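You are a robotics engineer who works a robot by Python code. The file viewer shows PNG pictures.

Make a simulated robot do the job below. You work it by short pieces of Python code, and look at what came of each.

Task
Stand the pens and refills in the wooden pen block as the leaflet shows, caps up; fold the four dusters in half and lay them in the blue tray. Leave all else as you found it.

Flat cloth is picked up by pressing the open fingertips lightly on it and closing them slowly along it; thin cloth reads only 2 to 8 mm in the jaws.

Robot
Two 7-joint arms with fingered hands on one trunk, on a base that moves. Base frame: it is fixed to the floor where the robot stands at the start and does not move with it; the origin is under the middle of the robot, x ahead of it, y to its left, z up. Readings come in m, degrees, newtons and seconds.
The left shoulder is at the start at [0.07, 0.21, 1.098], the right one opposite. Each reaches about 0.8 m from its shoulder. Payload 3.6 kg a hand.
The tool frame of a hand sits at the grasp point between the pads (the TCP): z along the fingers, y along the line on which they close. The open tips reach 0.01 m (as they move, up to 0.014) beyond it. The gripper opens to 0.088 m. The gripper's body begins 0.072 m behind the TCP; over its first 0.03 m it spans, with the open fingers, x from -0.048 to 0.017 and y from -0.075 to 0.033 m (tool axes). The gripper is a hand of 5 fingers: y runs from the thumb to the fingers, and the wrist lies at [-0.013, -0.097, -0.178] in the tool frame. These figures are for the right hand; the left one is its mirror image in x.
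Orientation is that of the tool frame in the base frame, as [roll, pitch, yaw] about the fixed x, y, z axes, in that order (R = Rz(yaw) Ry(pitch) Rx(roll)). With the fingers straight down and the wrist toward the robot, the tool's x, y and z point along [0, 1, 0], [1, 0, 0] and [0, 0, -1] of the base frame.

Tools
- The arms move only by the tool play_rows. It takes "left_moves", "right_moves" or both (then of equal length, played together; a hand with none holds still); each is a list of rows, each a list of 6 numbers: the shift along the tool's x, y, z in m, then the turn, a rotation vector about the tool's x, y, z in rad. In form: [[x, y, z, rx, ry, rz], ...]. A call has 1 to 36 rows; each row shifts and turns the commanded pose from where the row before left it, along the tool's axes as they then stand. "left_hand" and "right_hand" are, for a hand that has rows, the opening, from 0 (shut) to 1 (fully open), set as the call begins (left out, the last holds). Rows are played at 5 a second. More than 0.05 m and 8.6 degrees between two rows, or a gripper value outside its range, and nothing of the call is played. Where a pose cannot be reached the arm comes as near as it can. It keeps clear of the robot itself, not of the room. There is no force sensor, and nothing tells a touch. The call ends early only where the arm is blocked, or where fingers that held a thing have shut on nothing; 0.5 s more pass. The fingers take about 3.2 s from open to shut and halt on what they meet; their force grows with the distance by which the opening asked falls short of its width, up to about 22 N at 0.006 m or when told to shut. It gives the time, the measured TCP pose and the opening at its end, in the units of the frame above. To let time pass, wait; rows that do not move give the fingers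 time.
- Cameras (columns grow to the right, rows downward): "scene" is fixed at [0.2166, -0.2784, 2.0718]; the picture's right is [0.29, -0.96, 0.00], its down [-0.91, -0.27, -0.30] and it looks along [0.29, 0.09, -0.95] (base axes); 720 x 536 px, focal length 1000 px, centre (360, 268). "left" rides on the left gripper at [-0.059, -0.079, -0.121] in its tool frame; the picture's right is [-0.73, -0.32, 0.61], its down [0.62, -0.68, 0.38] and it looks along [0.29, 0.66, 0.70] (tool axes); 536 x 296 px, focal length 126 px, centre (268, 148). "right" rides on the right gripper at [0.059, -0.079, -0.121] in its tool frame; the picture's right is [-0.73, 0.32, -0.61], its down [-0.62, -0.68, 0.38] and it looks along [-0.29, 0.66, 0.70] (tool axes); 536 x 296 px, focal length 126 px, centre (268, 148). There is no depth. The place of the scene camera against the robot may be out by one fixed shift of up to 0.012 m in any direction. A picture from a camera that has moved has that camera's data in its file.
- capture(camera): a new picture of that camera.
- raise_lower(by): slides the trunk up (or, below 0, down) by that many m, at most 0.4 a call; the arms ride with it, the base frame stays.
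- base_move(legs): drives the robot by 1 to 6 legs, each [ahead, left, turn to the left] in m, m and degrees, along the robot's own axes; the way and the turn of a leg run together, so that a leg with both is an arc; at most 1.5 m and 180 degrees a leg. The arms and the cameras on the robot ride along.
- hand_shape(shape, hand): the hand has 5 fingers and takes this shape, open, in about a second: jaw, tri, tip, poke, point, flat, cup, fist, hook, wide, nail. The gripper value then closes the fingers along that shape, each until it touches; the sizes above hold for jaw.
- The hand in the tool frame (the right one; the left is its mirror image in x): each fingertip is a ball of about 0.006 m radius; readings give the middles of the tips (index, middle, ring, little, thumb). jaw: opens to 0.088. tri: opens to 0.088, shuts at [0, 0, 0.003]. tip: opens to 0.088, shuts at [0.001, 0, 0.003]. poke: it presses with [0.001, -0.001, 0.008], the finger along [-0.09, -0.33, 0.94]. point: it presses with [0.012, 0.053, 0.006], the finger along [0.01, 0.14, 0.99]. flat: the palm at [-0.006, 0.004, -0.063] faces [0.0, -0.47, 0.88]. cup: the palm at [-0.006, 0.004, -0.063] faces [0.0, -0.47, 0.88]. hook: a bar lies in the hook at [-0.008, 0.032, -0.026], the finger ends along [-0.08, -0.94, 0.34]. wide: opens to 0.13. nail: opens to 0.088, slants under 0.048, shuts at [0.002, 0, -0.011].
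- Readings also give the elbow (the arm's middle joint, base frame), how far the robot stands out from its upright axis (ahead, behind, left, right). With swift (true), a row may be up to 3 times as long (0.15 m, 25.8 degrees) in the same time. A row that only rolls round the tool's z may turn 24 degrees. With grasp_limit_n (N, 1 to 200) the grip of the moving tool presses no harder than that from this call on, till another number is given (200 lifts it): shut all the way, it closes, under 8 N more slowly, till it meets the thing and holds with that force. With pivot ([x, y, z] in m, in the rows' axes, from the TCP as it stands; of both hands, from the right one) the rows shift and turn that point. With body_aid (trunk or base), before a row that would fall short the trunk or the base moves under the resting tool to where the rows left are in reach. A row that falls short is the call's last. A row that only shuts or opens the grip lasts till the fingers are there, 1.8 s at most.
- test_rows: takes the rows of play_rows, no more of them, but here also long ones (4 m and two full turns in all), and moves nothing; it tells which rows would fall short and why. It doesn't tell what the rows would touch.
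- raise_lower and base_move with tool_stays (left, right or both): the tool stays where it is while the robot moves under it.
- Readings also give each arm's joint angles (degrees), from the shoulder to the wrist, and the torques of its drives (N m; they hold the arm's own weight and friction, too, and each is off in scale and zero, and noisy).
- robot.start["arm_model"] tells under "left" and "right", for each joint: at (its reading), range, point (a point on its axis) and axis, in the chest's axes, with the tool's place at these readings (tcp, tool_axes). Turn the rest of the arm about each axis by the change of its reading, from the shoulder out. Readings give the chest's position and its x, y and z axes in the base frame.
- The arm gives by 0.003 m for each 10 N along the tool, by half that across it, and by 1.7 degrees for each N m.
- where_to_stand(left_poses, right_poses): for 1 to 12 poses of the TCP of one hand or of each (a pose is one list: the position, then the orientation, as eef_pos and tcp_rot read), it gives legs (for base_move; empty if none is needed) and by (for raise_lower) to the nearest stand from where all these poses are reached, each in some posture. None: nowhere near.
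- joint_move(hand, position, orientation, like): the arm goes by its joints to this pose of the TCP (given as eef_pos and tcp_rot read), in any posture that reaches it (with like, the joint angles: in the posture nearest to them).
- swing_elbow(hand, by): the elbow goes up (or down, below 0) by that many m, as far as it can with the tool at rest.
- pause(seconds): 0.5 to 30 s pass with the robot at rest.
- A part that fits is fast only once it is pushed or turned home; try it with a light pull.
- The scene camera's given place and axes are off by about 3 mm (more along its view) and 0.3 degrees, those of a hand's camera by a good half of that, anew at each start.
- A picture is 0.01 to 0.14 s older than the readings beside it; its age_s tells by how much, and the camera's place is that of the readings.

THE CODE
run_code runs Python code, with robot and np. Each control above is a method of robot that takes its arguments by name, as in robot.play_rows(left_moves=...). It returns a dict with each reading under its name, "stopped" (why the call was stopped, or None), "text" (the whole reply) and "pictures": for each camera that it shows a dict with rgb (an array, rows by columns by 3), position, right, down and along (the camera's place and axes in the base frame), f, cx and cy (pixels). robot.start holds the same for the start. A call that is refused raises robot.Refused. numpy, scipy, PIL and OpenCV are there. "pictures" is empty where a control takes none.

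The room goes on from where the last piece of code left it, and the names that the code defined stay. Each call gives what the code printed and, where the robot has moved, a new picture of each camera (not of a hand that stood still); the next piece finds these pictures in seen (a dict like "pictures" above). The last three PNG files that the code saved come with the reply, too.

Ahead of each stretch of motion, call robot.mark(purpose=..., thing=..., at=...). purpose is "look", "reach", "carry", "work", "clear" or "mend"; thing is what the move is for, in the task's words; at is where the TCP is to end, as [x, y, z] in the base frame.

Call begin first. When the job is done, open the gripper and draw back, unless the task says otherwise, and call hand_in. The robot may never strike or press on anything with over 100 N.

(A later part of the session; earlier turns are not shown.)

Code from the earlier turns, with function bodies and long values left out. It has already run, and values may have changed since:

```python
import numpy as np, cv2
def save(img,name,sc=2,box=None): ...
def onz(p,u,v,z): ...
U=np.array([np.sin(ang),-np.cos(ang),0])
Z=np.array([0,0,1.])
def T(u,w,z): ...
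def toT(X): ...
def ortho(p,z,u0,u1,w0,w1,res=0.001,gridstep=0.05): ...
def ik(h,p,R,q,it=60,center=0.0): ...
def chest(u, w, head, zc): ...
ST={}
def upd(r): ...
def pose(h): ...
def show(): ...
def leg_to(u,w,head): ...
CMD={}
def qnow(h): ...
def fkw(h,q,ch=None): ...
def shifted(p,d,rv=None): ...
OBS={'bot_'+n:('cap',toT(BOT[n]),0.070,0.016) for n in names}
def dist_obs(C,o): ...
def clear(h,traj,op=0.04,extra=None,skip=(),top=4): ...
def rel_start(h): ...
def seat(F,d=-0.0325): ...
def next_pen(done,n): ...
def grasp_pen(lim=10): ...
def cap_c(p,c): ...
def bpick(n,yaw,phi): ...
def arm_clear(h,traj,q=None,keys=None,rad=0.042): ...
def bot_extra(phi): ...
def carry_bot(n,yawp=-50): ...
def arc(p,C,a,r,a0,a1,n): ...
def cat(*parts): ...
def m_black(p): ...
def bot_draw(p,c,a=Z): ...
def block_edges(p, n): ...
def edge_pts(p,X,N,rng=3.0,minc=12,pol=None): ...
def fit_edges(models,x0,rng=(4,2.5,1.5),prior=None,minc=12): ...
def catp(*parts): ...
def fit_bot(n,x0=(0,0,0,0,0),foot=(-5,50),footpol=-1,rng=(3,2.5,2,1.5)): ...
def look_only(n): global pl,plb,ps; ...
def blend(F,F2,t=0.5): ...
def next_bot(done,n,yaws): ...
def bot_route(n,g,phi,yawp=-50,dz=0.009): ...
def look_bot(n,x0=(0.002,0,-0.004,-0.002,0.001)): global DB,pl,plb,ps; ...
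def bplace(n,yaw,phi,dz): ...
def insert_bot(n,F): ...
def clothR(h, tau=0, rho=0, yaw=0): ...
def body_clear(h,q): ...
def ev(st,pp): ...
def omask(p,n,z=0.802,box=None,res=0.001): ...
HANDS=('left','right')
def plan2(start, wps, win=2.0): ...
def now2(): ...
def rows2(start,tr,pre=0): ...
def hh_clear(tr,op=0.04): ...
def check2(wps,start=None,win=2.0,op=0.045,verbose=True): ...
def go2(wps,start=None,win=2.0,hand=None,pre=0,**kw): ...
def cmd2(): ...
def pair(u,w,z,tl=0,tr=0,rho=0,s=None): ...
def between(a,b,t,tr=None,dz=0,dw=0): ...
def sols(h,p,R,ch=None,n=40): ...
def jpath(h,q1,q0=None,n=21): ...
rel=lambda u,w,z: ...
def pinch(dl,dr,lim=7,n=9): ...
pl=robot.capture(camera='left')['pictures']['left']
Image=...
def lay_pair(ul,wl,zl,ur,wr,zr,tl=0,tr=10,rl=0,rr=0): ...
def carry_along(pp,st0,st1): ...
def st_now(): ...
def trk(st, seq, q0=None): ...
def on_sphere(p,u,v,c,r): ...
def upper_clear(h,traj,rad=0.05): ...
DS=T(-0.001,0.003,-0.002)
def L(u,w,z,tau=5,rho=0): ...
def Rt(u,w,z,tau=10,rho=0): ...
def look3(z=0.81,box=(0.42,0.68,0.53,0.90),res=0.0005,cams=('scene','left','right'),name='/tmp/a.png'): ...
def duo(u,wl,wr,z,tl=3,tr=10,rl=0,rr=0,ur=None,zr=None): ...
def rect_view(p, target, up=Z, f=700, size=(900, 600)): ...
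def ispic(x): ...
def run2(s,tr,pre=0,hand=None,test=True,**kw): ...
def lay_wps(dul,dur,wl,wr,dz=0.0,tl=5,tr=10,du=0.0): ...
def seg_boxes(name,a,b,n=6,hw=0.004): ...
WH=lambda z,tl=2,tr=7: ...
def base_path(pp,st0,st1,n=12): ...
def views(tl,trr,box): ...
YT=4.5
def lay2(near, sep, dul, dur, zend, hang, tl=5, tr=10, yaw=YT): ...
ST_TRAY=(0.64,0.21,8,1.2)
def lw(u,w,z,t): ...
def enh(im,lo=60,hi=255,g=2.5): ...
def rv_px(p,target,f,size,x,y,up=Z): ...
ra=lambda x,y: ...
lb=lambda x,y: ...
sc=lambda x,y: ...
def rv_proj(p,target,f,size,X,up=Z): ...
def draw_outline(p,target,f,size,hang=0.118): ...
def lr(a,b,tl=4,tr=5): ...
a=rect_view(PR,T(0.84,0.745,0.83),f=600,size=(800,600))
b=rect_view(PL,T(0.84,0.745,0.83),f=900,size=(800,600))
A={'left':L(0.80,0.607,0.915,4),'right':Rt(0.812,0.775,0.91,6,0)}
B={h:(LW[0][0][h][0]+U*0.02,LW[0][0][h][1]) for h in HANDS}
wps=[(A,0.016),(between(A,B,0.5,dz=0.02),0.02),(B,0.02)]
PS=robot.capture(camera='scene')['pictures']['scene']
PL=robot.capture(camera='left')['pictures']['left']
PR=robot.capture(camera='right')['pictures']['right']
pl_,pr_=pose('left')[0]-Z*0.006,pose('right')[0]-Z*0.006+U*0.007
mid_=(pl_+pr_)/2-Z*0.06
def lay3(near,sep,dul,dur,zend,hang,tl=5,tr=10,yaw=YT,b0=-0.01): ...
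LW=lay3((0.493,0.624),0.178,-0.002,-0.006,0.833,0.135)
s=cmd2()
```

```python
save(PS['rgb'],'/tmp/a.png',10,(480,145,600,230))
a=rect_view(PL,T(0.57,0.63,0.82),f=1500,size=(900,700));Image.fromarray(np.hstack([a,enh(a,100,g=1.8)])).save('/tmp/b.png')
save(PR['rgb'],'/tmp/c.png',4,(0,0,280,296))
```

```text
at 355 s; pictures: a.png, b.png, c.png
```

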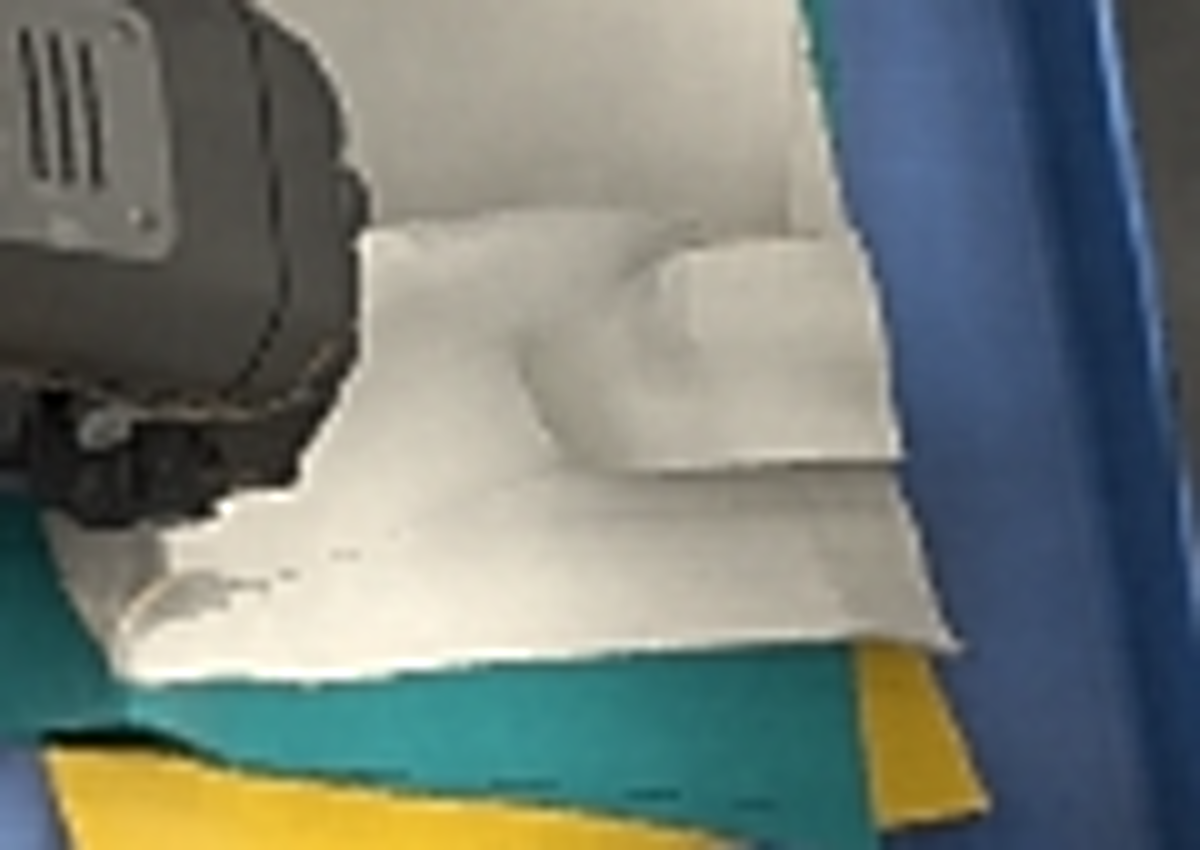

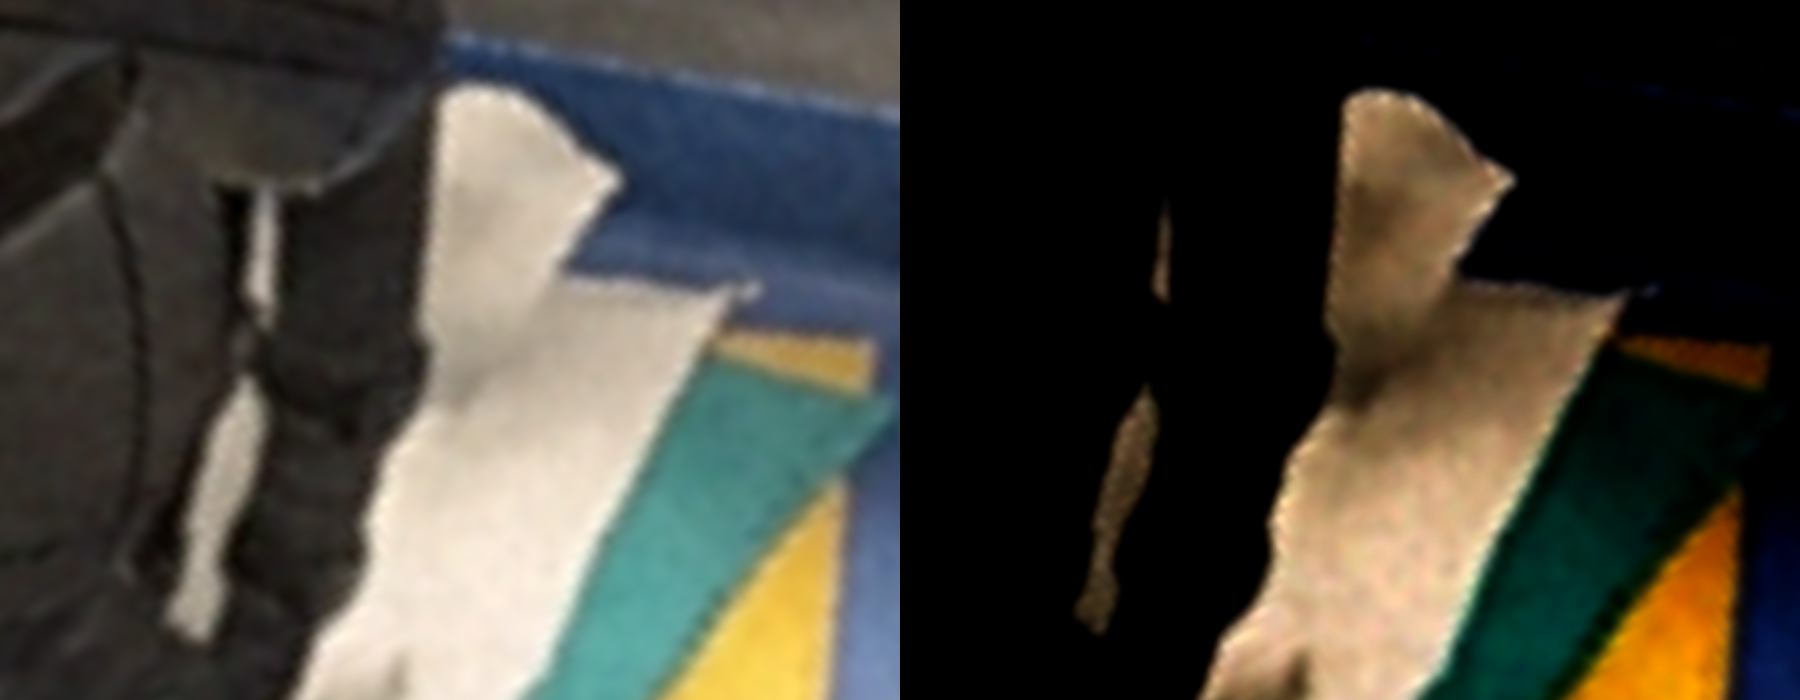

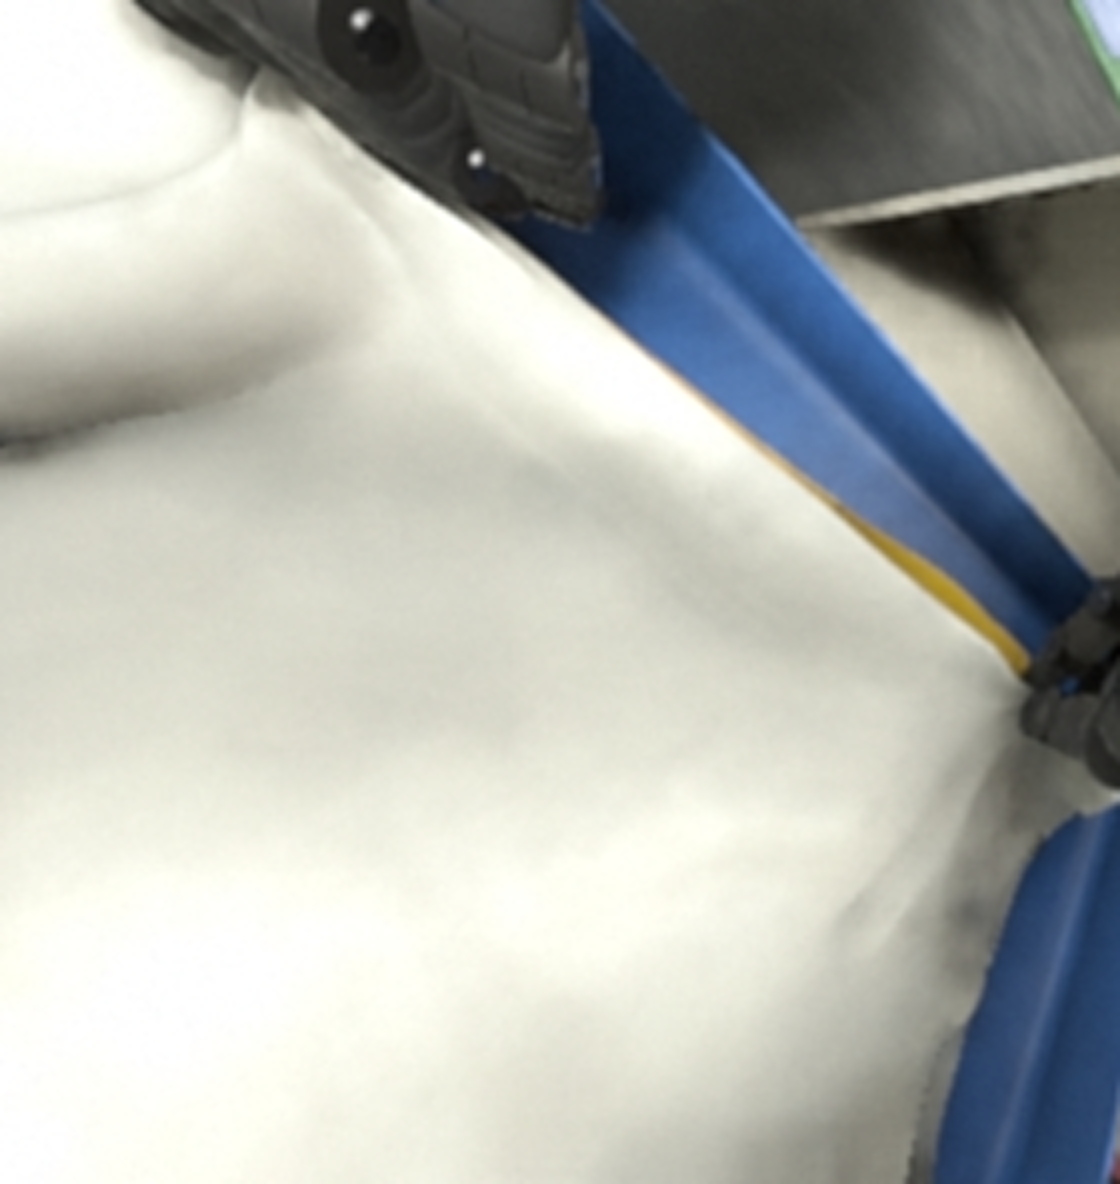

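```python
robot.mark(purpose='clear',thing='white duster',at=[float(x) for x in T(0.495,0.625,0.865)])
s=cmd2()
A={'left':(s['left'][0]+Z*0.008-U*0.003,s['left'][1]),'right':(s['right'][0]+Z*0.008+U*0.003,s['right'][1])}
B={'left':(s['left'][0]+Z*0.034,s['left'][1]),'right':(s['right'][0]+Z*0.034+U*0.01,s['right'][1])}
wps=[(A,0.005),(B,0.014)]
if check2(wps,start=s,op=0.026,win=1.0): r=go2(wps,start=s,win=1.0,pre=4,hand=0.026/0.088)
look3(0.818,(0.40,0.68,0.53,0.90))
a=rect_view(PL,T(0.53,0.63,0.82),f=900,size=(800,600));b=rect_view(PR,T(0.49,0.79,0.83),f=700,size=(800,600));Image.fromarray(np.hstack([a,b])).save('/tmp/b.png')
```

```text
5 rows: every row is in reach hand-hand 0.068
    left [(0.007, 'trayL1', 1, 2), (0.013, 'trayL0', 1, 2), (0.026, 'trayL2', 1, 2)] ((0.094, 'leaflet', 0), array([ 63.,  49., -86., 109.,  88., -48., -43.]))
    right [(0.006, 'trayL4', 0, 1), (0.012, 'trayL5', 0, 1), (0.018, 'trayL3', 0, 0)] ((0.058, 'shelf', 4), array([  78.,    5., -101.,   50.,  -67.,   41.,  122.]))
9 rows; stopped None t 357.7
    left [0.4919 0.6248 0.8661] err [ 0.9  1.  -0.9] 0.34 open 0.0269 q [63.0, 48.6, -85.2, 108.9, 88.6, -48.6, -43.3] tq [11.55, 2.57, 6.55, 3.13, 0.25, 0.32, -0.06]
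    right [0.4812 0.8002 0.8662] err [-1.8 -0.8 -0.8] 0.4 open 0.026 q [78.3, 5.0, -101.8, 51.4, -67.4, 39.9, 124.1] tq [15.71, 0.04, 4.17, 0.72, 0.22, -0.28, 0.06]
at 358 s; pictures: scene, right, left, a.png, b.png
```

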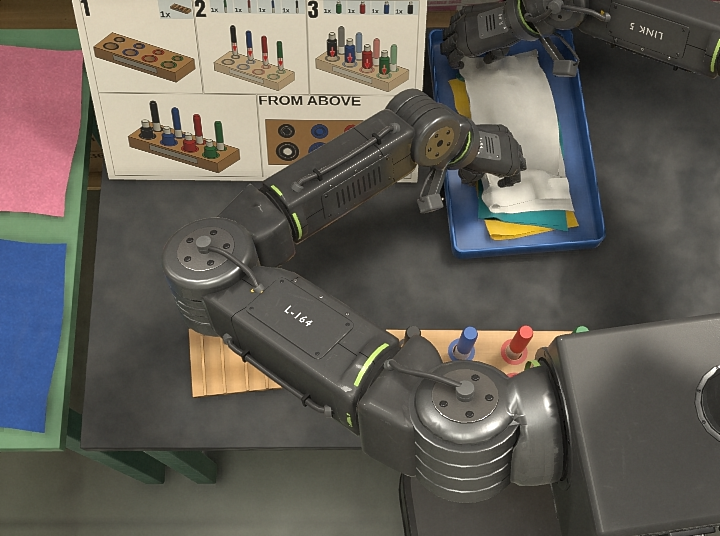

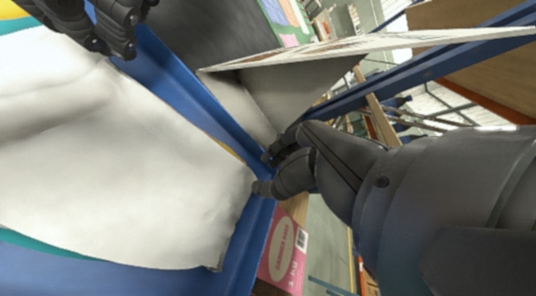

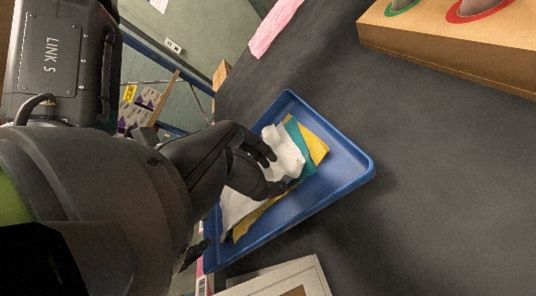

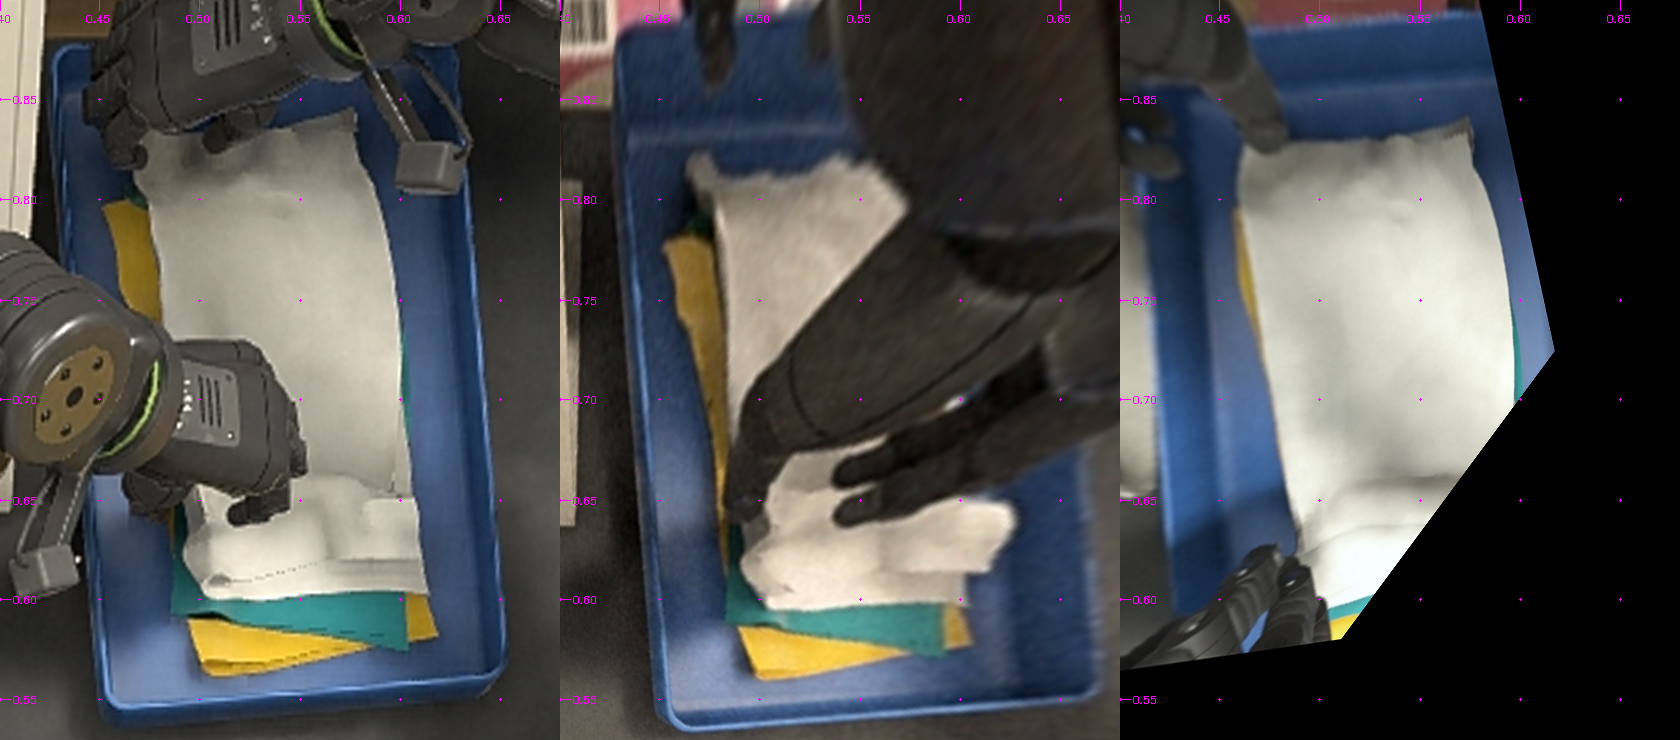

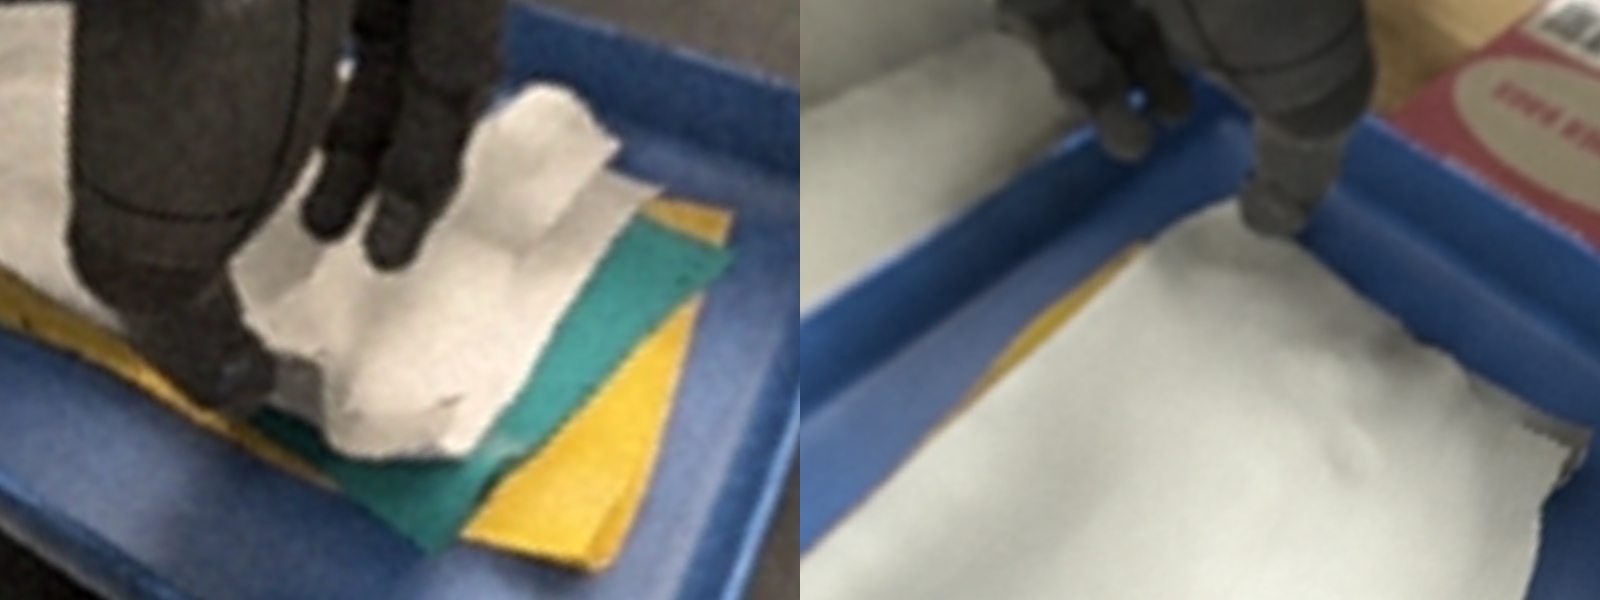

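```python
print([toT(onz(pl,x,y,0.0)) for x,y in((399,41),(470,47),(535,54))],[l for l in ST.keys() if 'stand' in l or 'out' in l],[ST[l] for l in ST.keys() if 'stand' in l or 'out' in l])
s0=st_now();s=cmd2()
UP={'left':L(0.56,0.635,0.905,4),'right':Rt(0.56,0.805,0.905,8)}
PK=lambda z,tl=2,tr=2:{'left':L(1.079,0.355,z,tl),'right':Rt(1.079,0.535,z,tr)}
def arm_clear_base(pp,st0,st1,n=10):
    out={}
    for h in HANDS:
        ch0=chest(*st0);q,e=ik(h,ch0[1].T@(pp[h][0]-ch0[0]),ch0[1].T@pp[h][1],qnow(h),it=60);best=(9,)
        for t in np.linspace(0,1,n):
            ch=chest(*(np.array(st0)+(np.array(st1)-np.array(st0))*t));x,Rx,P=fkw(h,q,ch)
            C=toT(np.array([P[1]*(1-a)+P[3]*a for a in np.linspace(0,1,7)]+[P[3]*(1-a)+P[5]*a for a in np.linspace(0,1,9)]))
            for k,o in OBS.items():
                d=(dist_obs(C.copy(),o)-0.055).min()
                if d<best[0]:best=(round(float(d),3),k,round(t,1))
        out[h]=best
    return out
for st in [(0.88,0.0,0,1.2),(0.88,-0.04,0,1.2),(0.87,0.0,-6,1.2),(0.92,-0.03,0,1.2),(0.90,-0.02,-4,1.2)]:
    c=carry_along(UP,s0,st);bp=base_path(UP,s0,st);pre=carry_along(LW[0][0],ST_TRAY,st)
    o=trk(st,[c,PK(0.85),PK(0.81),PK(0.87),pre])
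    print(st,[np.round(toT(c[h][0]),3) for h in HANDS],[np.round(toT(pre[h][0]),3) for h in HANDS],clear('left',bp['left'],0.055,skip=('table',),top=2),arm_clear_base(UP,s0,st));print('    ',o['left'],o['right'])
```

```text
[array([ 1.6519, -0.7286,  0.    ]), array([ 1.2355, -0.7437,  0.    ]), array([ 1.0037, -0.7443,  0.    ])] ['stands out', "left joints allow a turn about the tool's z of", "right joints allow a turn about the tool's z of"] [[0.65, 0.27, 0.49, 0.28], [160.0, -80.0], [10.0, -20.0]]
(0.88, 0.0, 0, 1.2) [array([0.863, 0.434, 0.904]), array([0.886, 0.603, 0.904])] [array([0.982, 0.409, 0.955]), array([0.989, 0.587, 0.955])] [(0.058, 'trayR0', 2, 0), (0.059, 'trayN2', 4, 2)] {'left': (0.097, 'pen_green', np.float64(0.8)), 'right': (0.042, 'shelf', np.float64(0.0))}
     (24, 1, np.float64(0.0), np.float64(0.122), array([ 77.,  19., -88., 105.,  79., -54., -10.])) (24, 5, np.float64(0.0), np.float64(0.181), array([ 83.,  38., -92.,  79., -69.,  52., 122.]))
(0.88, -0.04, 0, 1.2) [array([0.863, 0.394, 0.904]), array([0.886, 0.563, 0.904])] [array([0.982, 0.369, 0.955]), array([0.989, 0.547, 0.955])] [(0.058, 'trayR0', 2, 0), (0.059, 'trayN2', 4, 2)] {'left': (0.094, 'pen_green', np.float64(0.8)), 'right': (0.042, 'shelf', np.float64(0.0))}
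     (22, 1, np.float64(0.0), np.float64(0.121), array([ 77.,  19., -88., 105.,  79., -54., -10.])) (20, 5, np.float64(0.0), np.float64(0.181), array([ 84.,  38., -94.,  79., -68.,  51., 121.]))
(0.87, 0.0, -6, 1.2) [array([0.898, 0.434, 0.904]), array([0.938, 0.599, 0.904])] [array([1.014, 0.396, 0.955]), array([1.04 , 0.572, 0.955])] [(0.058, 'trayR0', 2, 0), (0.059, 'trayN2', 4, 2)] {'left': (0.099, 'pen_green', np.float64(0.9)), 'right': (0.042, 'shelf', np.float64(0.0))}
     (27, 5, np.float64(0.0), np.float64(0.133), array([ 77.,  19., -88., 105.,  79., -54., -10.])) (21, 5, np.float64(0.0), np.float64(0.181), array([ 84.,  38., -94.,  79., -68.,  51., 121.]))
(0.92, -0.03, 0, 1.2) [array([0.903, 0.404, 0.904]), array([0.926, 0.573, 0.904])] [array([1.022, 0.379, 0.955]), array([1.029, 0.557, 0.955])] [(0.058, 'trayR0', 2, 0), (0.059, 'trayN2', 4, 2)] {'left': (0.097, 'pen_green', np.float64(0.7)), 'right': (0.042, 'shelf', np.float64(0.0))}
     (26, 5, np.float64(0.0), np.float64(0.138), array([ 77.,  19., -87., 105.,  79., -54., -10.])) (24, 5, np.float64(0.0), np.float64(0.181), array([ 84.,  38., -93.,  79., -69.,  52., 121.]))
(0.9, -0.02, -4, 1.2) [array([0.913, 0.414, 0.904]), array([0.948, 0.581, 0.904])] [array([1.03 , 0.381, 0.955]), array([1.049, 0.558, 0.955])] [(0.058, 'trayR0', 2, 0), (0.059, 'trayN2', 4, 2)] {'left': (0.098, 'pen_green', np.float64(0.8)), 'right': (0.042, 'shelf', np.float64(0.0))}
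     (26, 5, np.float64(0.0), np.float64(0.14), array([ 77.,  19., -87., 105.,  79., -54., -10.])) (22, 5, np.float64(0.0), np.float64(0.181), array([ 84.,  38., -93.,  79., -68.,  51., 121.]))
at 358 s; pictures: none, as the robot has not moved
```

```python
ST_P=(0.90,-0.02,-4,1.2)
robot.mark(purpose='reach',thing='pink duster',at=[float(x) for x in T(1.079,0.355,0.81)])
UP={'left':(T(0.575,0.63,0.90),clothR('left',2,0,8)),'right':(T(0.565,0.80,0.90),clothR('right',6,0,8))}
wps=[(between(s,UP,0.35,dz=0.015),0.03),(UP,0.04)]
if check2(wps,start=s,op=0.056,win=1.5):
    r=go2(wps,start=s,win=1.5,hand=0.056/0.088)
    print(arm_clear_base(UP,s0,ST_P),clear('left',base_path(UP,s0,ST_P)['left'],0.056,skip=('table',),top=2))
    r=upd(robot.base_move(legs=[leg_to(*ST_P[:3])]));show()
look3(0.802,(0.90,1.26,0.27,0.62),0.0006,cams=('left','right'),name='/tmp/b.png')
PS=robot.capture(camera='scene')['pictures']['scene']
Image.fromarray(ortho(shifted(PS,DS),0.816,0.40,0.68,0.53,0.90,res=0.0004)).save('/tmp/a.png')
```

```text
5 rows: every row is in reach hand-hand 0.073
    left [(0.028, 'trayL1', 0, 2), (0.031, 'trayL0', 0, 2), (0.039, 'trayL2', 0, 2)] ((0.112, 'leaflet', 0), array([ 68.,  36., -86., 109.,  81., -52., -22.]))
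    right [(0.026, 'shelf', 4, 20), (0.028, 'trayL4', 0, 0), (0.033, 'trayL5', 0, 1)] ((0.041, 'shelf', 4), array([ 81.,  19., -98.,  62., -63.,  49., 118.]))
5 rows; stopped None t 359.2
    left [0.5762 0.6314 0.9001] err [1.2 1.4 0.1] 0.37 open 0.0549 q [68.1, 36.3, -86.1, 108.8, 81.9, -51.2, -22.6] tq [11.6, 0.79, 6.76, 2.77, 0.09, 0.56, -0.15]
    right [0.5633 0.7992 0.9001] err [-1.7 -0.8  0.1] 0.22 open 0.0571 q [81.2, 19.3, -98.6, 63.4, -62.9, 48.4, 118.6] tq [15.57, 0.64, 4.54, 0.91, 0.18, -0.3, 0.06]
{'left': (0.095, 'pen_green', np.float64(0.7)), 'right': (0.028, 'shelf', np.float64(0.0))} [(0.054, 'trayN2', 3, 2), (0.054, 'trayR0', 1, 0)]
t 362.4 stopped None base [ 0.9   -0.014 -3.85 ] chest z 1.2012
  left [0.9281 0.4087 0.9002] [179.9, -1.9, 12.7] open 0.0549 q [68.1, 36.2, -86.2, 109.0, 81.6, -51.3, -22.4] elbow [0.5552 0.3248 1.105 ]
  right [0.9497 0.5765 0.9005] [-179.8, 6.0, -167.2] open 0.0572 q [81.4, 19.1, -98.8, 63.3, -63.1, 48.5, 118.8] elbow [1.209  0.3285 1.152 ]
at 362 s; pictures: scene, right, left, b.png, a.png
```

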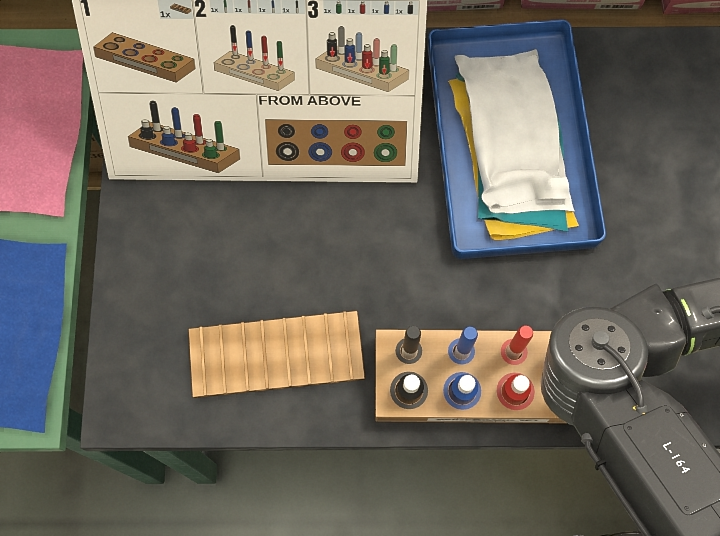

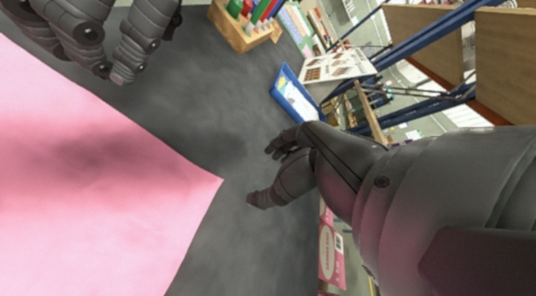

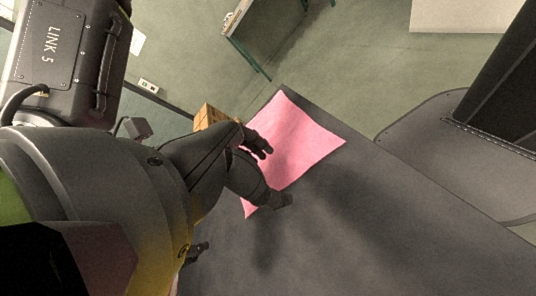

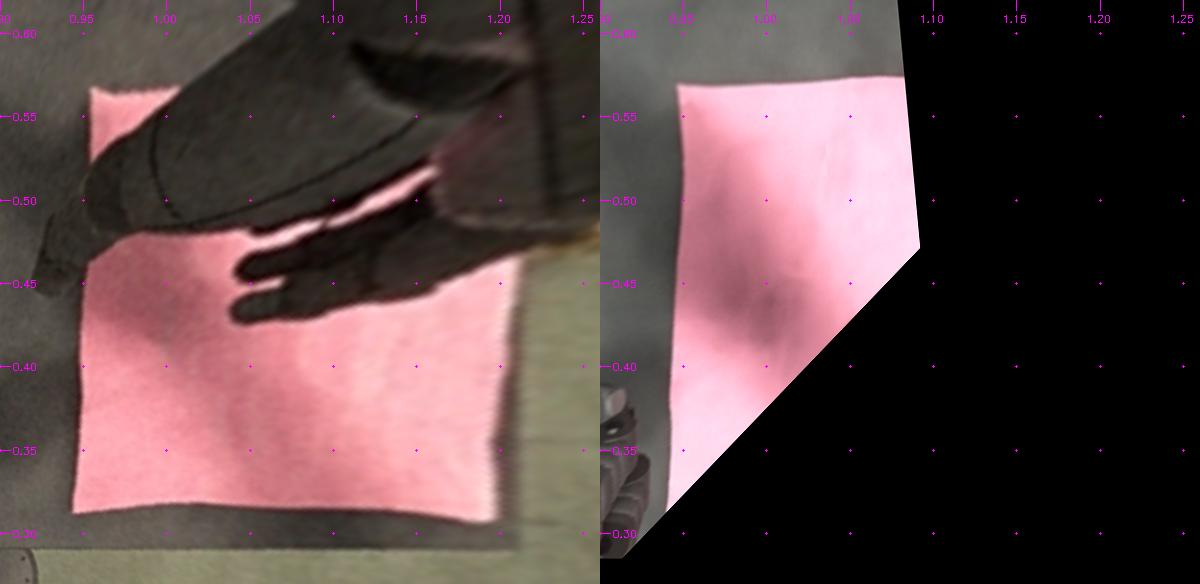

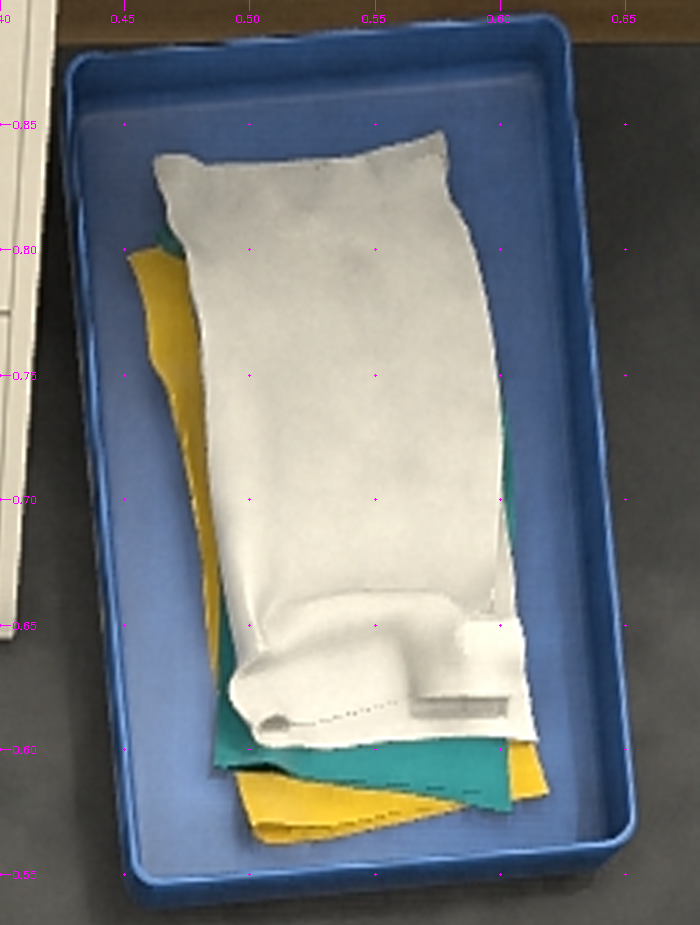

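```python
s=now2()
H={'left':L(1.071,0.347,0.832,1,0.7),'right':Rt(1.077,0.542,0.832,1,-0.8)}
M=between(s,H,0.75,tr=0.9,dz=0.015)
wps=[(M,0.045),(H,0.025)]
if check2(wps,start=s,op=0.056): r=go2(wps,start=s)
look3(0.802,(0.90,1.26,0.27,0.62),0.0006,cams=('left','right'),name='/tmp/b.png')
for h in HANDS: print(ST[h+'_fingertips'])
```

```text
7 rows: every row is in reach hand-hand 0.079
    left [(0.226, 'pen_green', 0, 20), (0.256, 'seat_green', 0, 20), (0.26, 'block', 0, 20)] ((0.107, 'pen_green', 3), array([ 60.,  11., -93.,  96.,  58., -48.,   1.]))
    right [(0.26, 'trayN2', 0, 3), (0.26, 'trayR0', 0, 3), (0.267, 'trayR1', 0, 4)] ((0.166, 'table', 6), array([ 72.,  31., -95.,  59., -56.,  58.,  97.]))
7 rows; stopped None t 365.2
    left [1.0704 0.3469 0.8313] err [-0.6 -0.1 -0.7] 0.16 open 0.0549 q [59.7, 11.7, -92.2, 97.0, 57.5, -48.0, 1.2] tq [12.04, -1.17, 6.43, 3.85, -0.06, 0.43, -0.05]
    right [1.0761 0.5425 0.8311] err [-0.9  0.5 -0.9] 0.32 open 0.0572 q [71.7, 31.4, -94.6, 59.4, -56.3, 57.6, 97.1] tq [14.03, 1.22, 4.34, 1.04, 0.38, -0.01, -0.01]
[[-0.0045, 0.0342, 0.0033], [0.0085, 0.034, 0.0027], [0.0232, 0.0334, 0.0007], [0.0361, 0.0361, -0.0103], [0.001, -0.0352, 0.0017]]
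[[0.0049, 0.0345, 0.0045], [-0.0087, 0.0343, 0.0031], [-0.0218, 0.0342, 0.0004], [-0.0355, 0.0354, -0.0101], [-0.0003, -0.0341, 0.0026]]
at 365 s; pictures: scene, right, left, b.png
```

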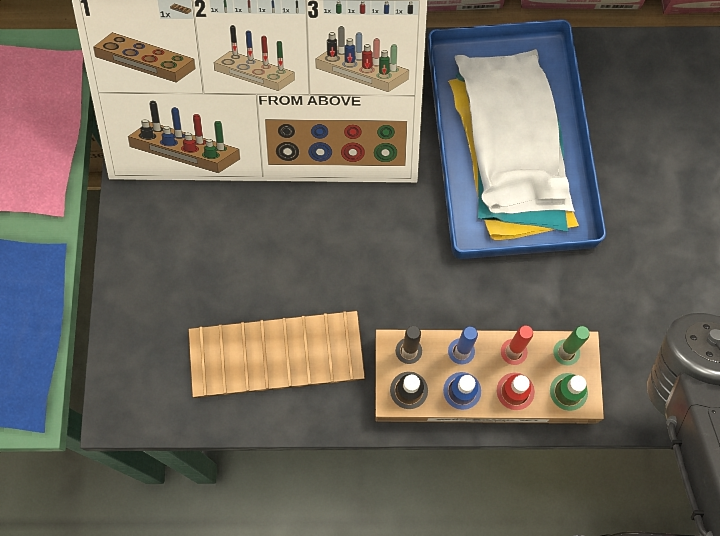

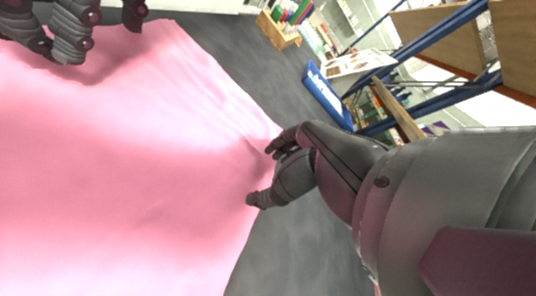

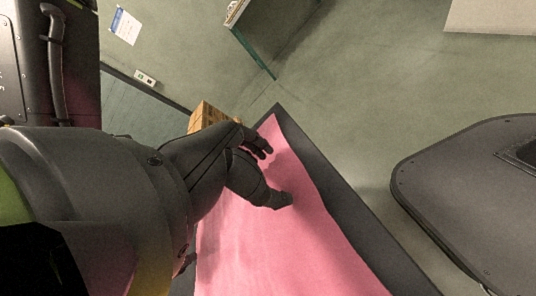

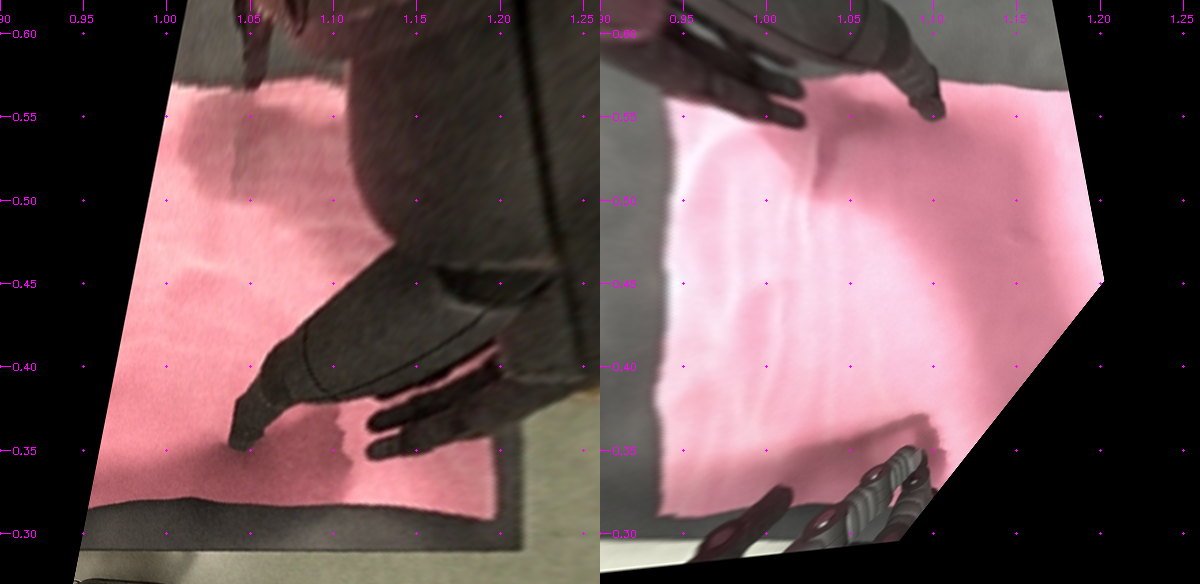

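```python
s=cmd2()
B={'left':L(1.0715,0.347,0.816,1,0.9),'right':Rt(1.077,0.542,0.817,1,-1.0)}
C={'left':L(1.0715,0.347,0.809,1,0.9),'right':Rt(1.077,0.542,0.8103,1,-1.0)}
r=run2(s,plan2(s,[(B,0.014),(C,0.005)],1.0))
for h in HANDS: print(ST[h+'_joint torques'])
```

```text
4 rows; stopped None t 366.4
    left [1.0707 0.3469 0.8097] err [-0.8 -0.1  0.7] open 0.0548 q [57.6, 11.1, -93.2, 94.0, 56.6, -45.8, -0.6] tips [[-0.0045, 0.0342, 0.0033], [0.0085, 0.034, 0.0027], [0.001, -0.0352, 0.0017]]
    right [1.0759 0.5422 0.8109] err [-1.1  0.2  0.6] open 0.0573 q [69.4, 29.5, -94.2, 55.6, -55.9, 57.2, 94.3] tips [[0.0049, 0.0345, 0.0045], [-0.0087, 0.0343, 0.0031], [0.0003, -0.0343, 0.0031]]
[10.69, -1.8, 5.14, 3.17, 0.08, 0.33, -0.13]
[12.76, 1.12, 3.32, 0.66, 0.15, -0.02, -0.01]
at 366 s; pictures: scene, right, left
```

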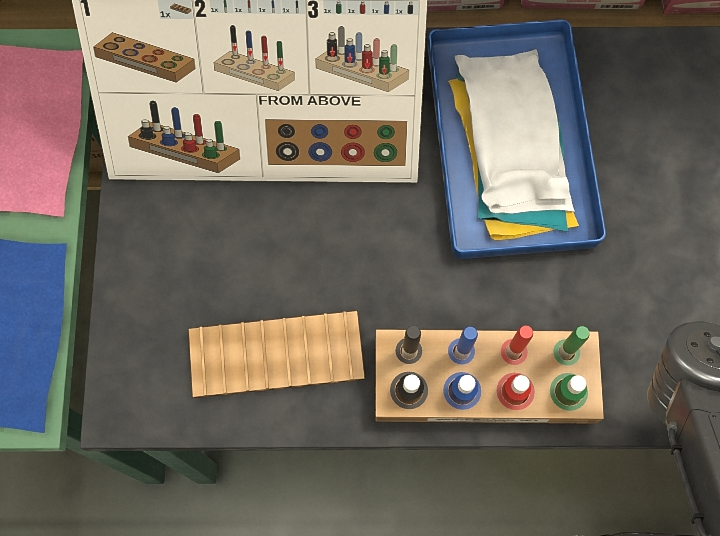

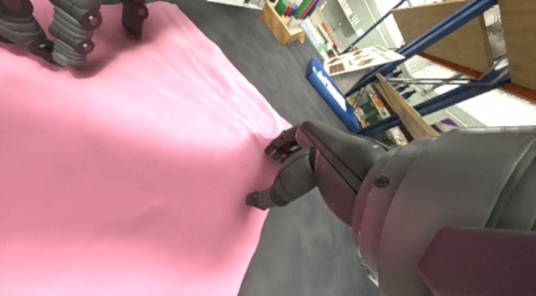

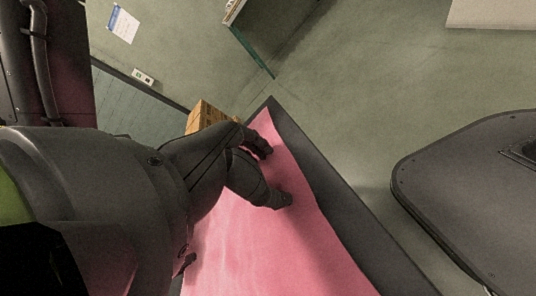

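```python
robot.mark(purpose='work',thing='pinch the pink duster along its middle line',at=[float(x) for x in CMD['left'][0]])
s=cmd2();n=10
tr={'left':[L(1.0715,0.347,0.8087,1,0.9)]*n,'right':[Rt(1.077-0.009*min(1,(i+1)/9),0.542,0.810,1,-1.0) for i in range(n)]}
r=run2(s,tr,hand=0.0,grasp_limit_n=14,test=False)
BOXP=(0.92,1.24,0.28,0.61)
views(T(1.072,0.35,0.81),T(1.073,0.47,0.81),BOXP)
for h in HANDS: print(ST[h+'_fingertips'])
```

```text
10 rows; stopped None t 369.0
    left [1.0704 0.3468 0.8094] err [-1.1 -0.2  0.7] open 0.0116 q [57.7, 11.1, -93.2, 93.9, 56.8, -45.9, -0.7] tips [[-0.0051, 0.0139, 0.002], [0.0084, -0.0004, 0.002], [-0.0001, -0.0109, 0.0011]]
    right [1.0687 0.5428 0.8116] err [0.7 0.8 1.6] open 0.0053 q [69.7, 28.7, -94.5, 55.7, -56.3, 56.8, 95.4] tips [[0.0055, 0.0088, 0.0039], [-0.0089, 0.0021, 0.0047], [-0.0003, -0.0183, 0.0043]]
[[-0.0051, 0.0139, 0.002], [0.0084, -0.0004, 0.002], [0.0233, 0.0033, -0.001], [0.0366, 0.0339, -0.0109], [-0.0001, -0.0109, 0.0011]]
[[0.0055, 0.0088, 0.0039], [-0.0089, 0.0021, 0.0047], [-0.0227, -0.0007, -0.0006], [-0.0358, 0.0365, -0.0101], [-0.0003, -0.0183, 0.0043]]
at 369 s; pictures: scene, right, left, a.png, b.png, c.png
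```

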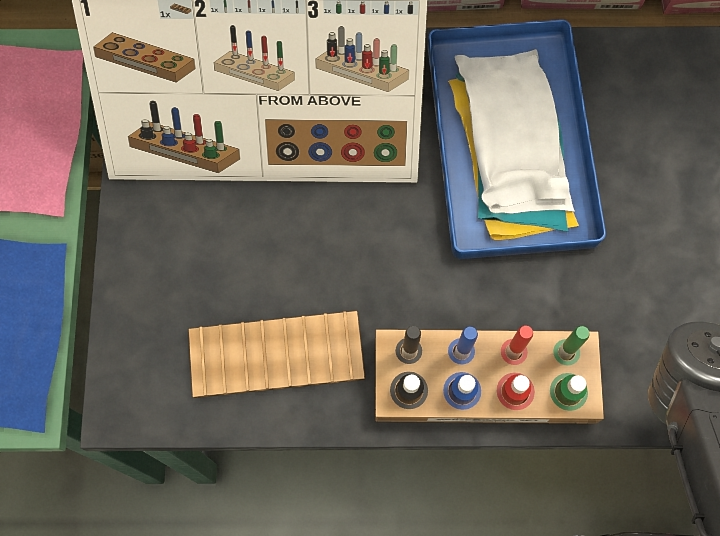

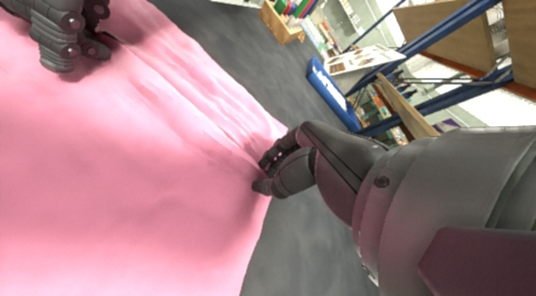

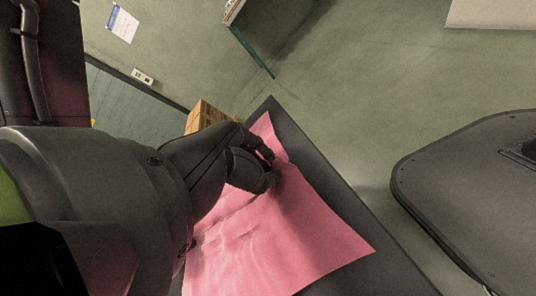

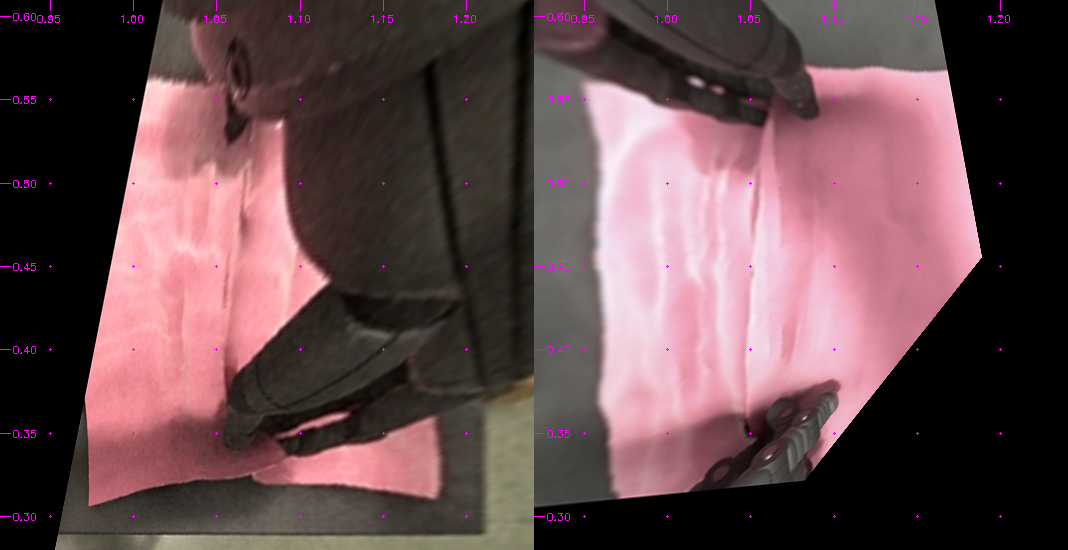

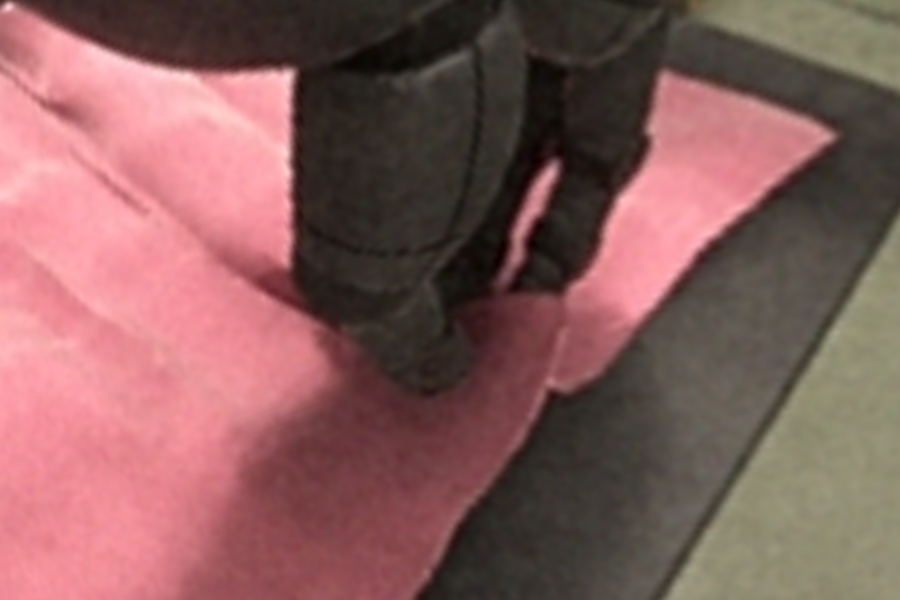

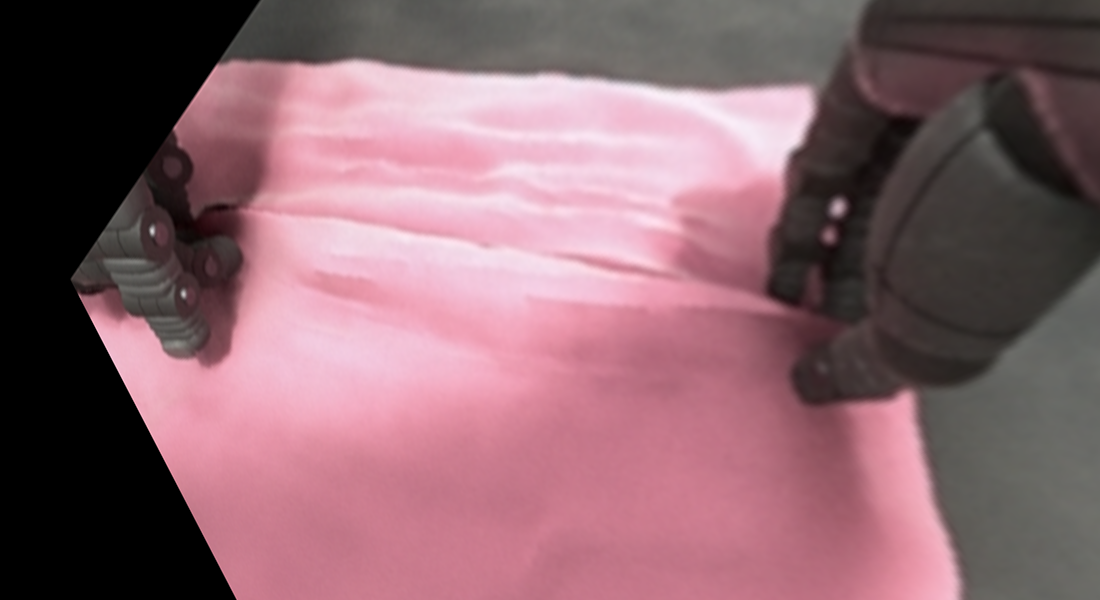

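```python
robot.mark(purpose="work",thing="pink duster",at=[float(x) for x in CMD['left'][0]+Z*0.001])
pinch(-0.001,-0.001,lim=20,n=4)
print(BOXP)
look3(0.803,BOXP,0.0006)
```

```text
stopped None t 370.6
    left [1.0706 0.3467 0.8104] open 0.0032 [[-0.0036, 0.0087, 0.002], [0.0088, 0.0004, 0.0046], [-0.0009, -0.0044, -0.0008]] [10.58, -1.22, 5.14, 3.05, -0.03, 0.11, -0.08]
    right [1.0667 0.5423 0.811 ] open 0.0 [[0.0111, 0.0047, 0.0031], [-0.0101, -0.0007, 0.0027], [0.0031, -0.0046, 0.0004]] [13.92, 1.39, 3.57, 1.04, 0.24, -0.01, 0.01]
(0.92, 1.24, 0.28, 0.61)
at 371 s; pictures: scene, right, left, a.png
```

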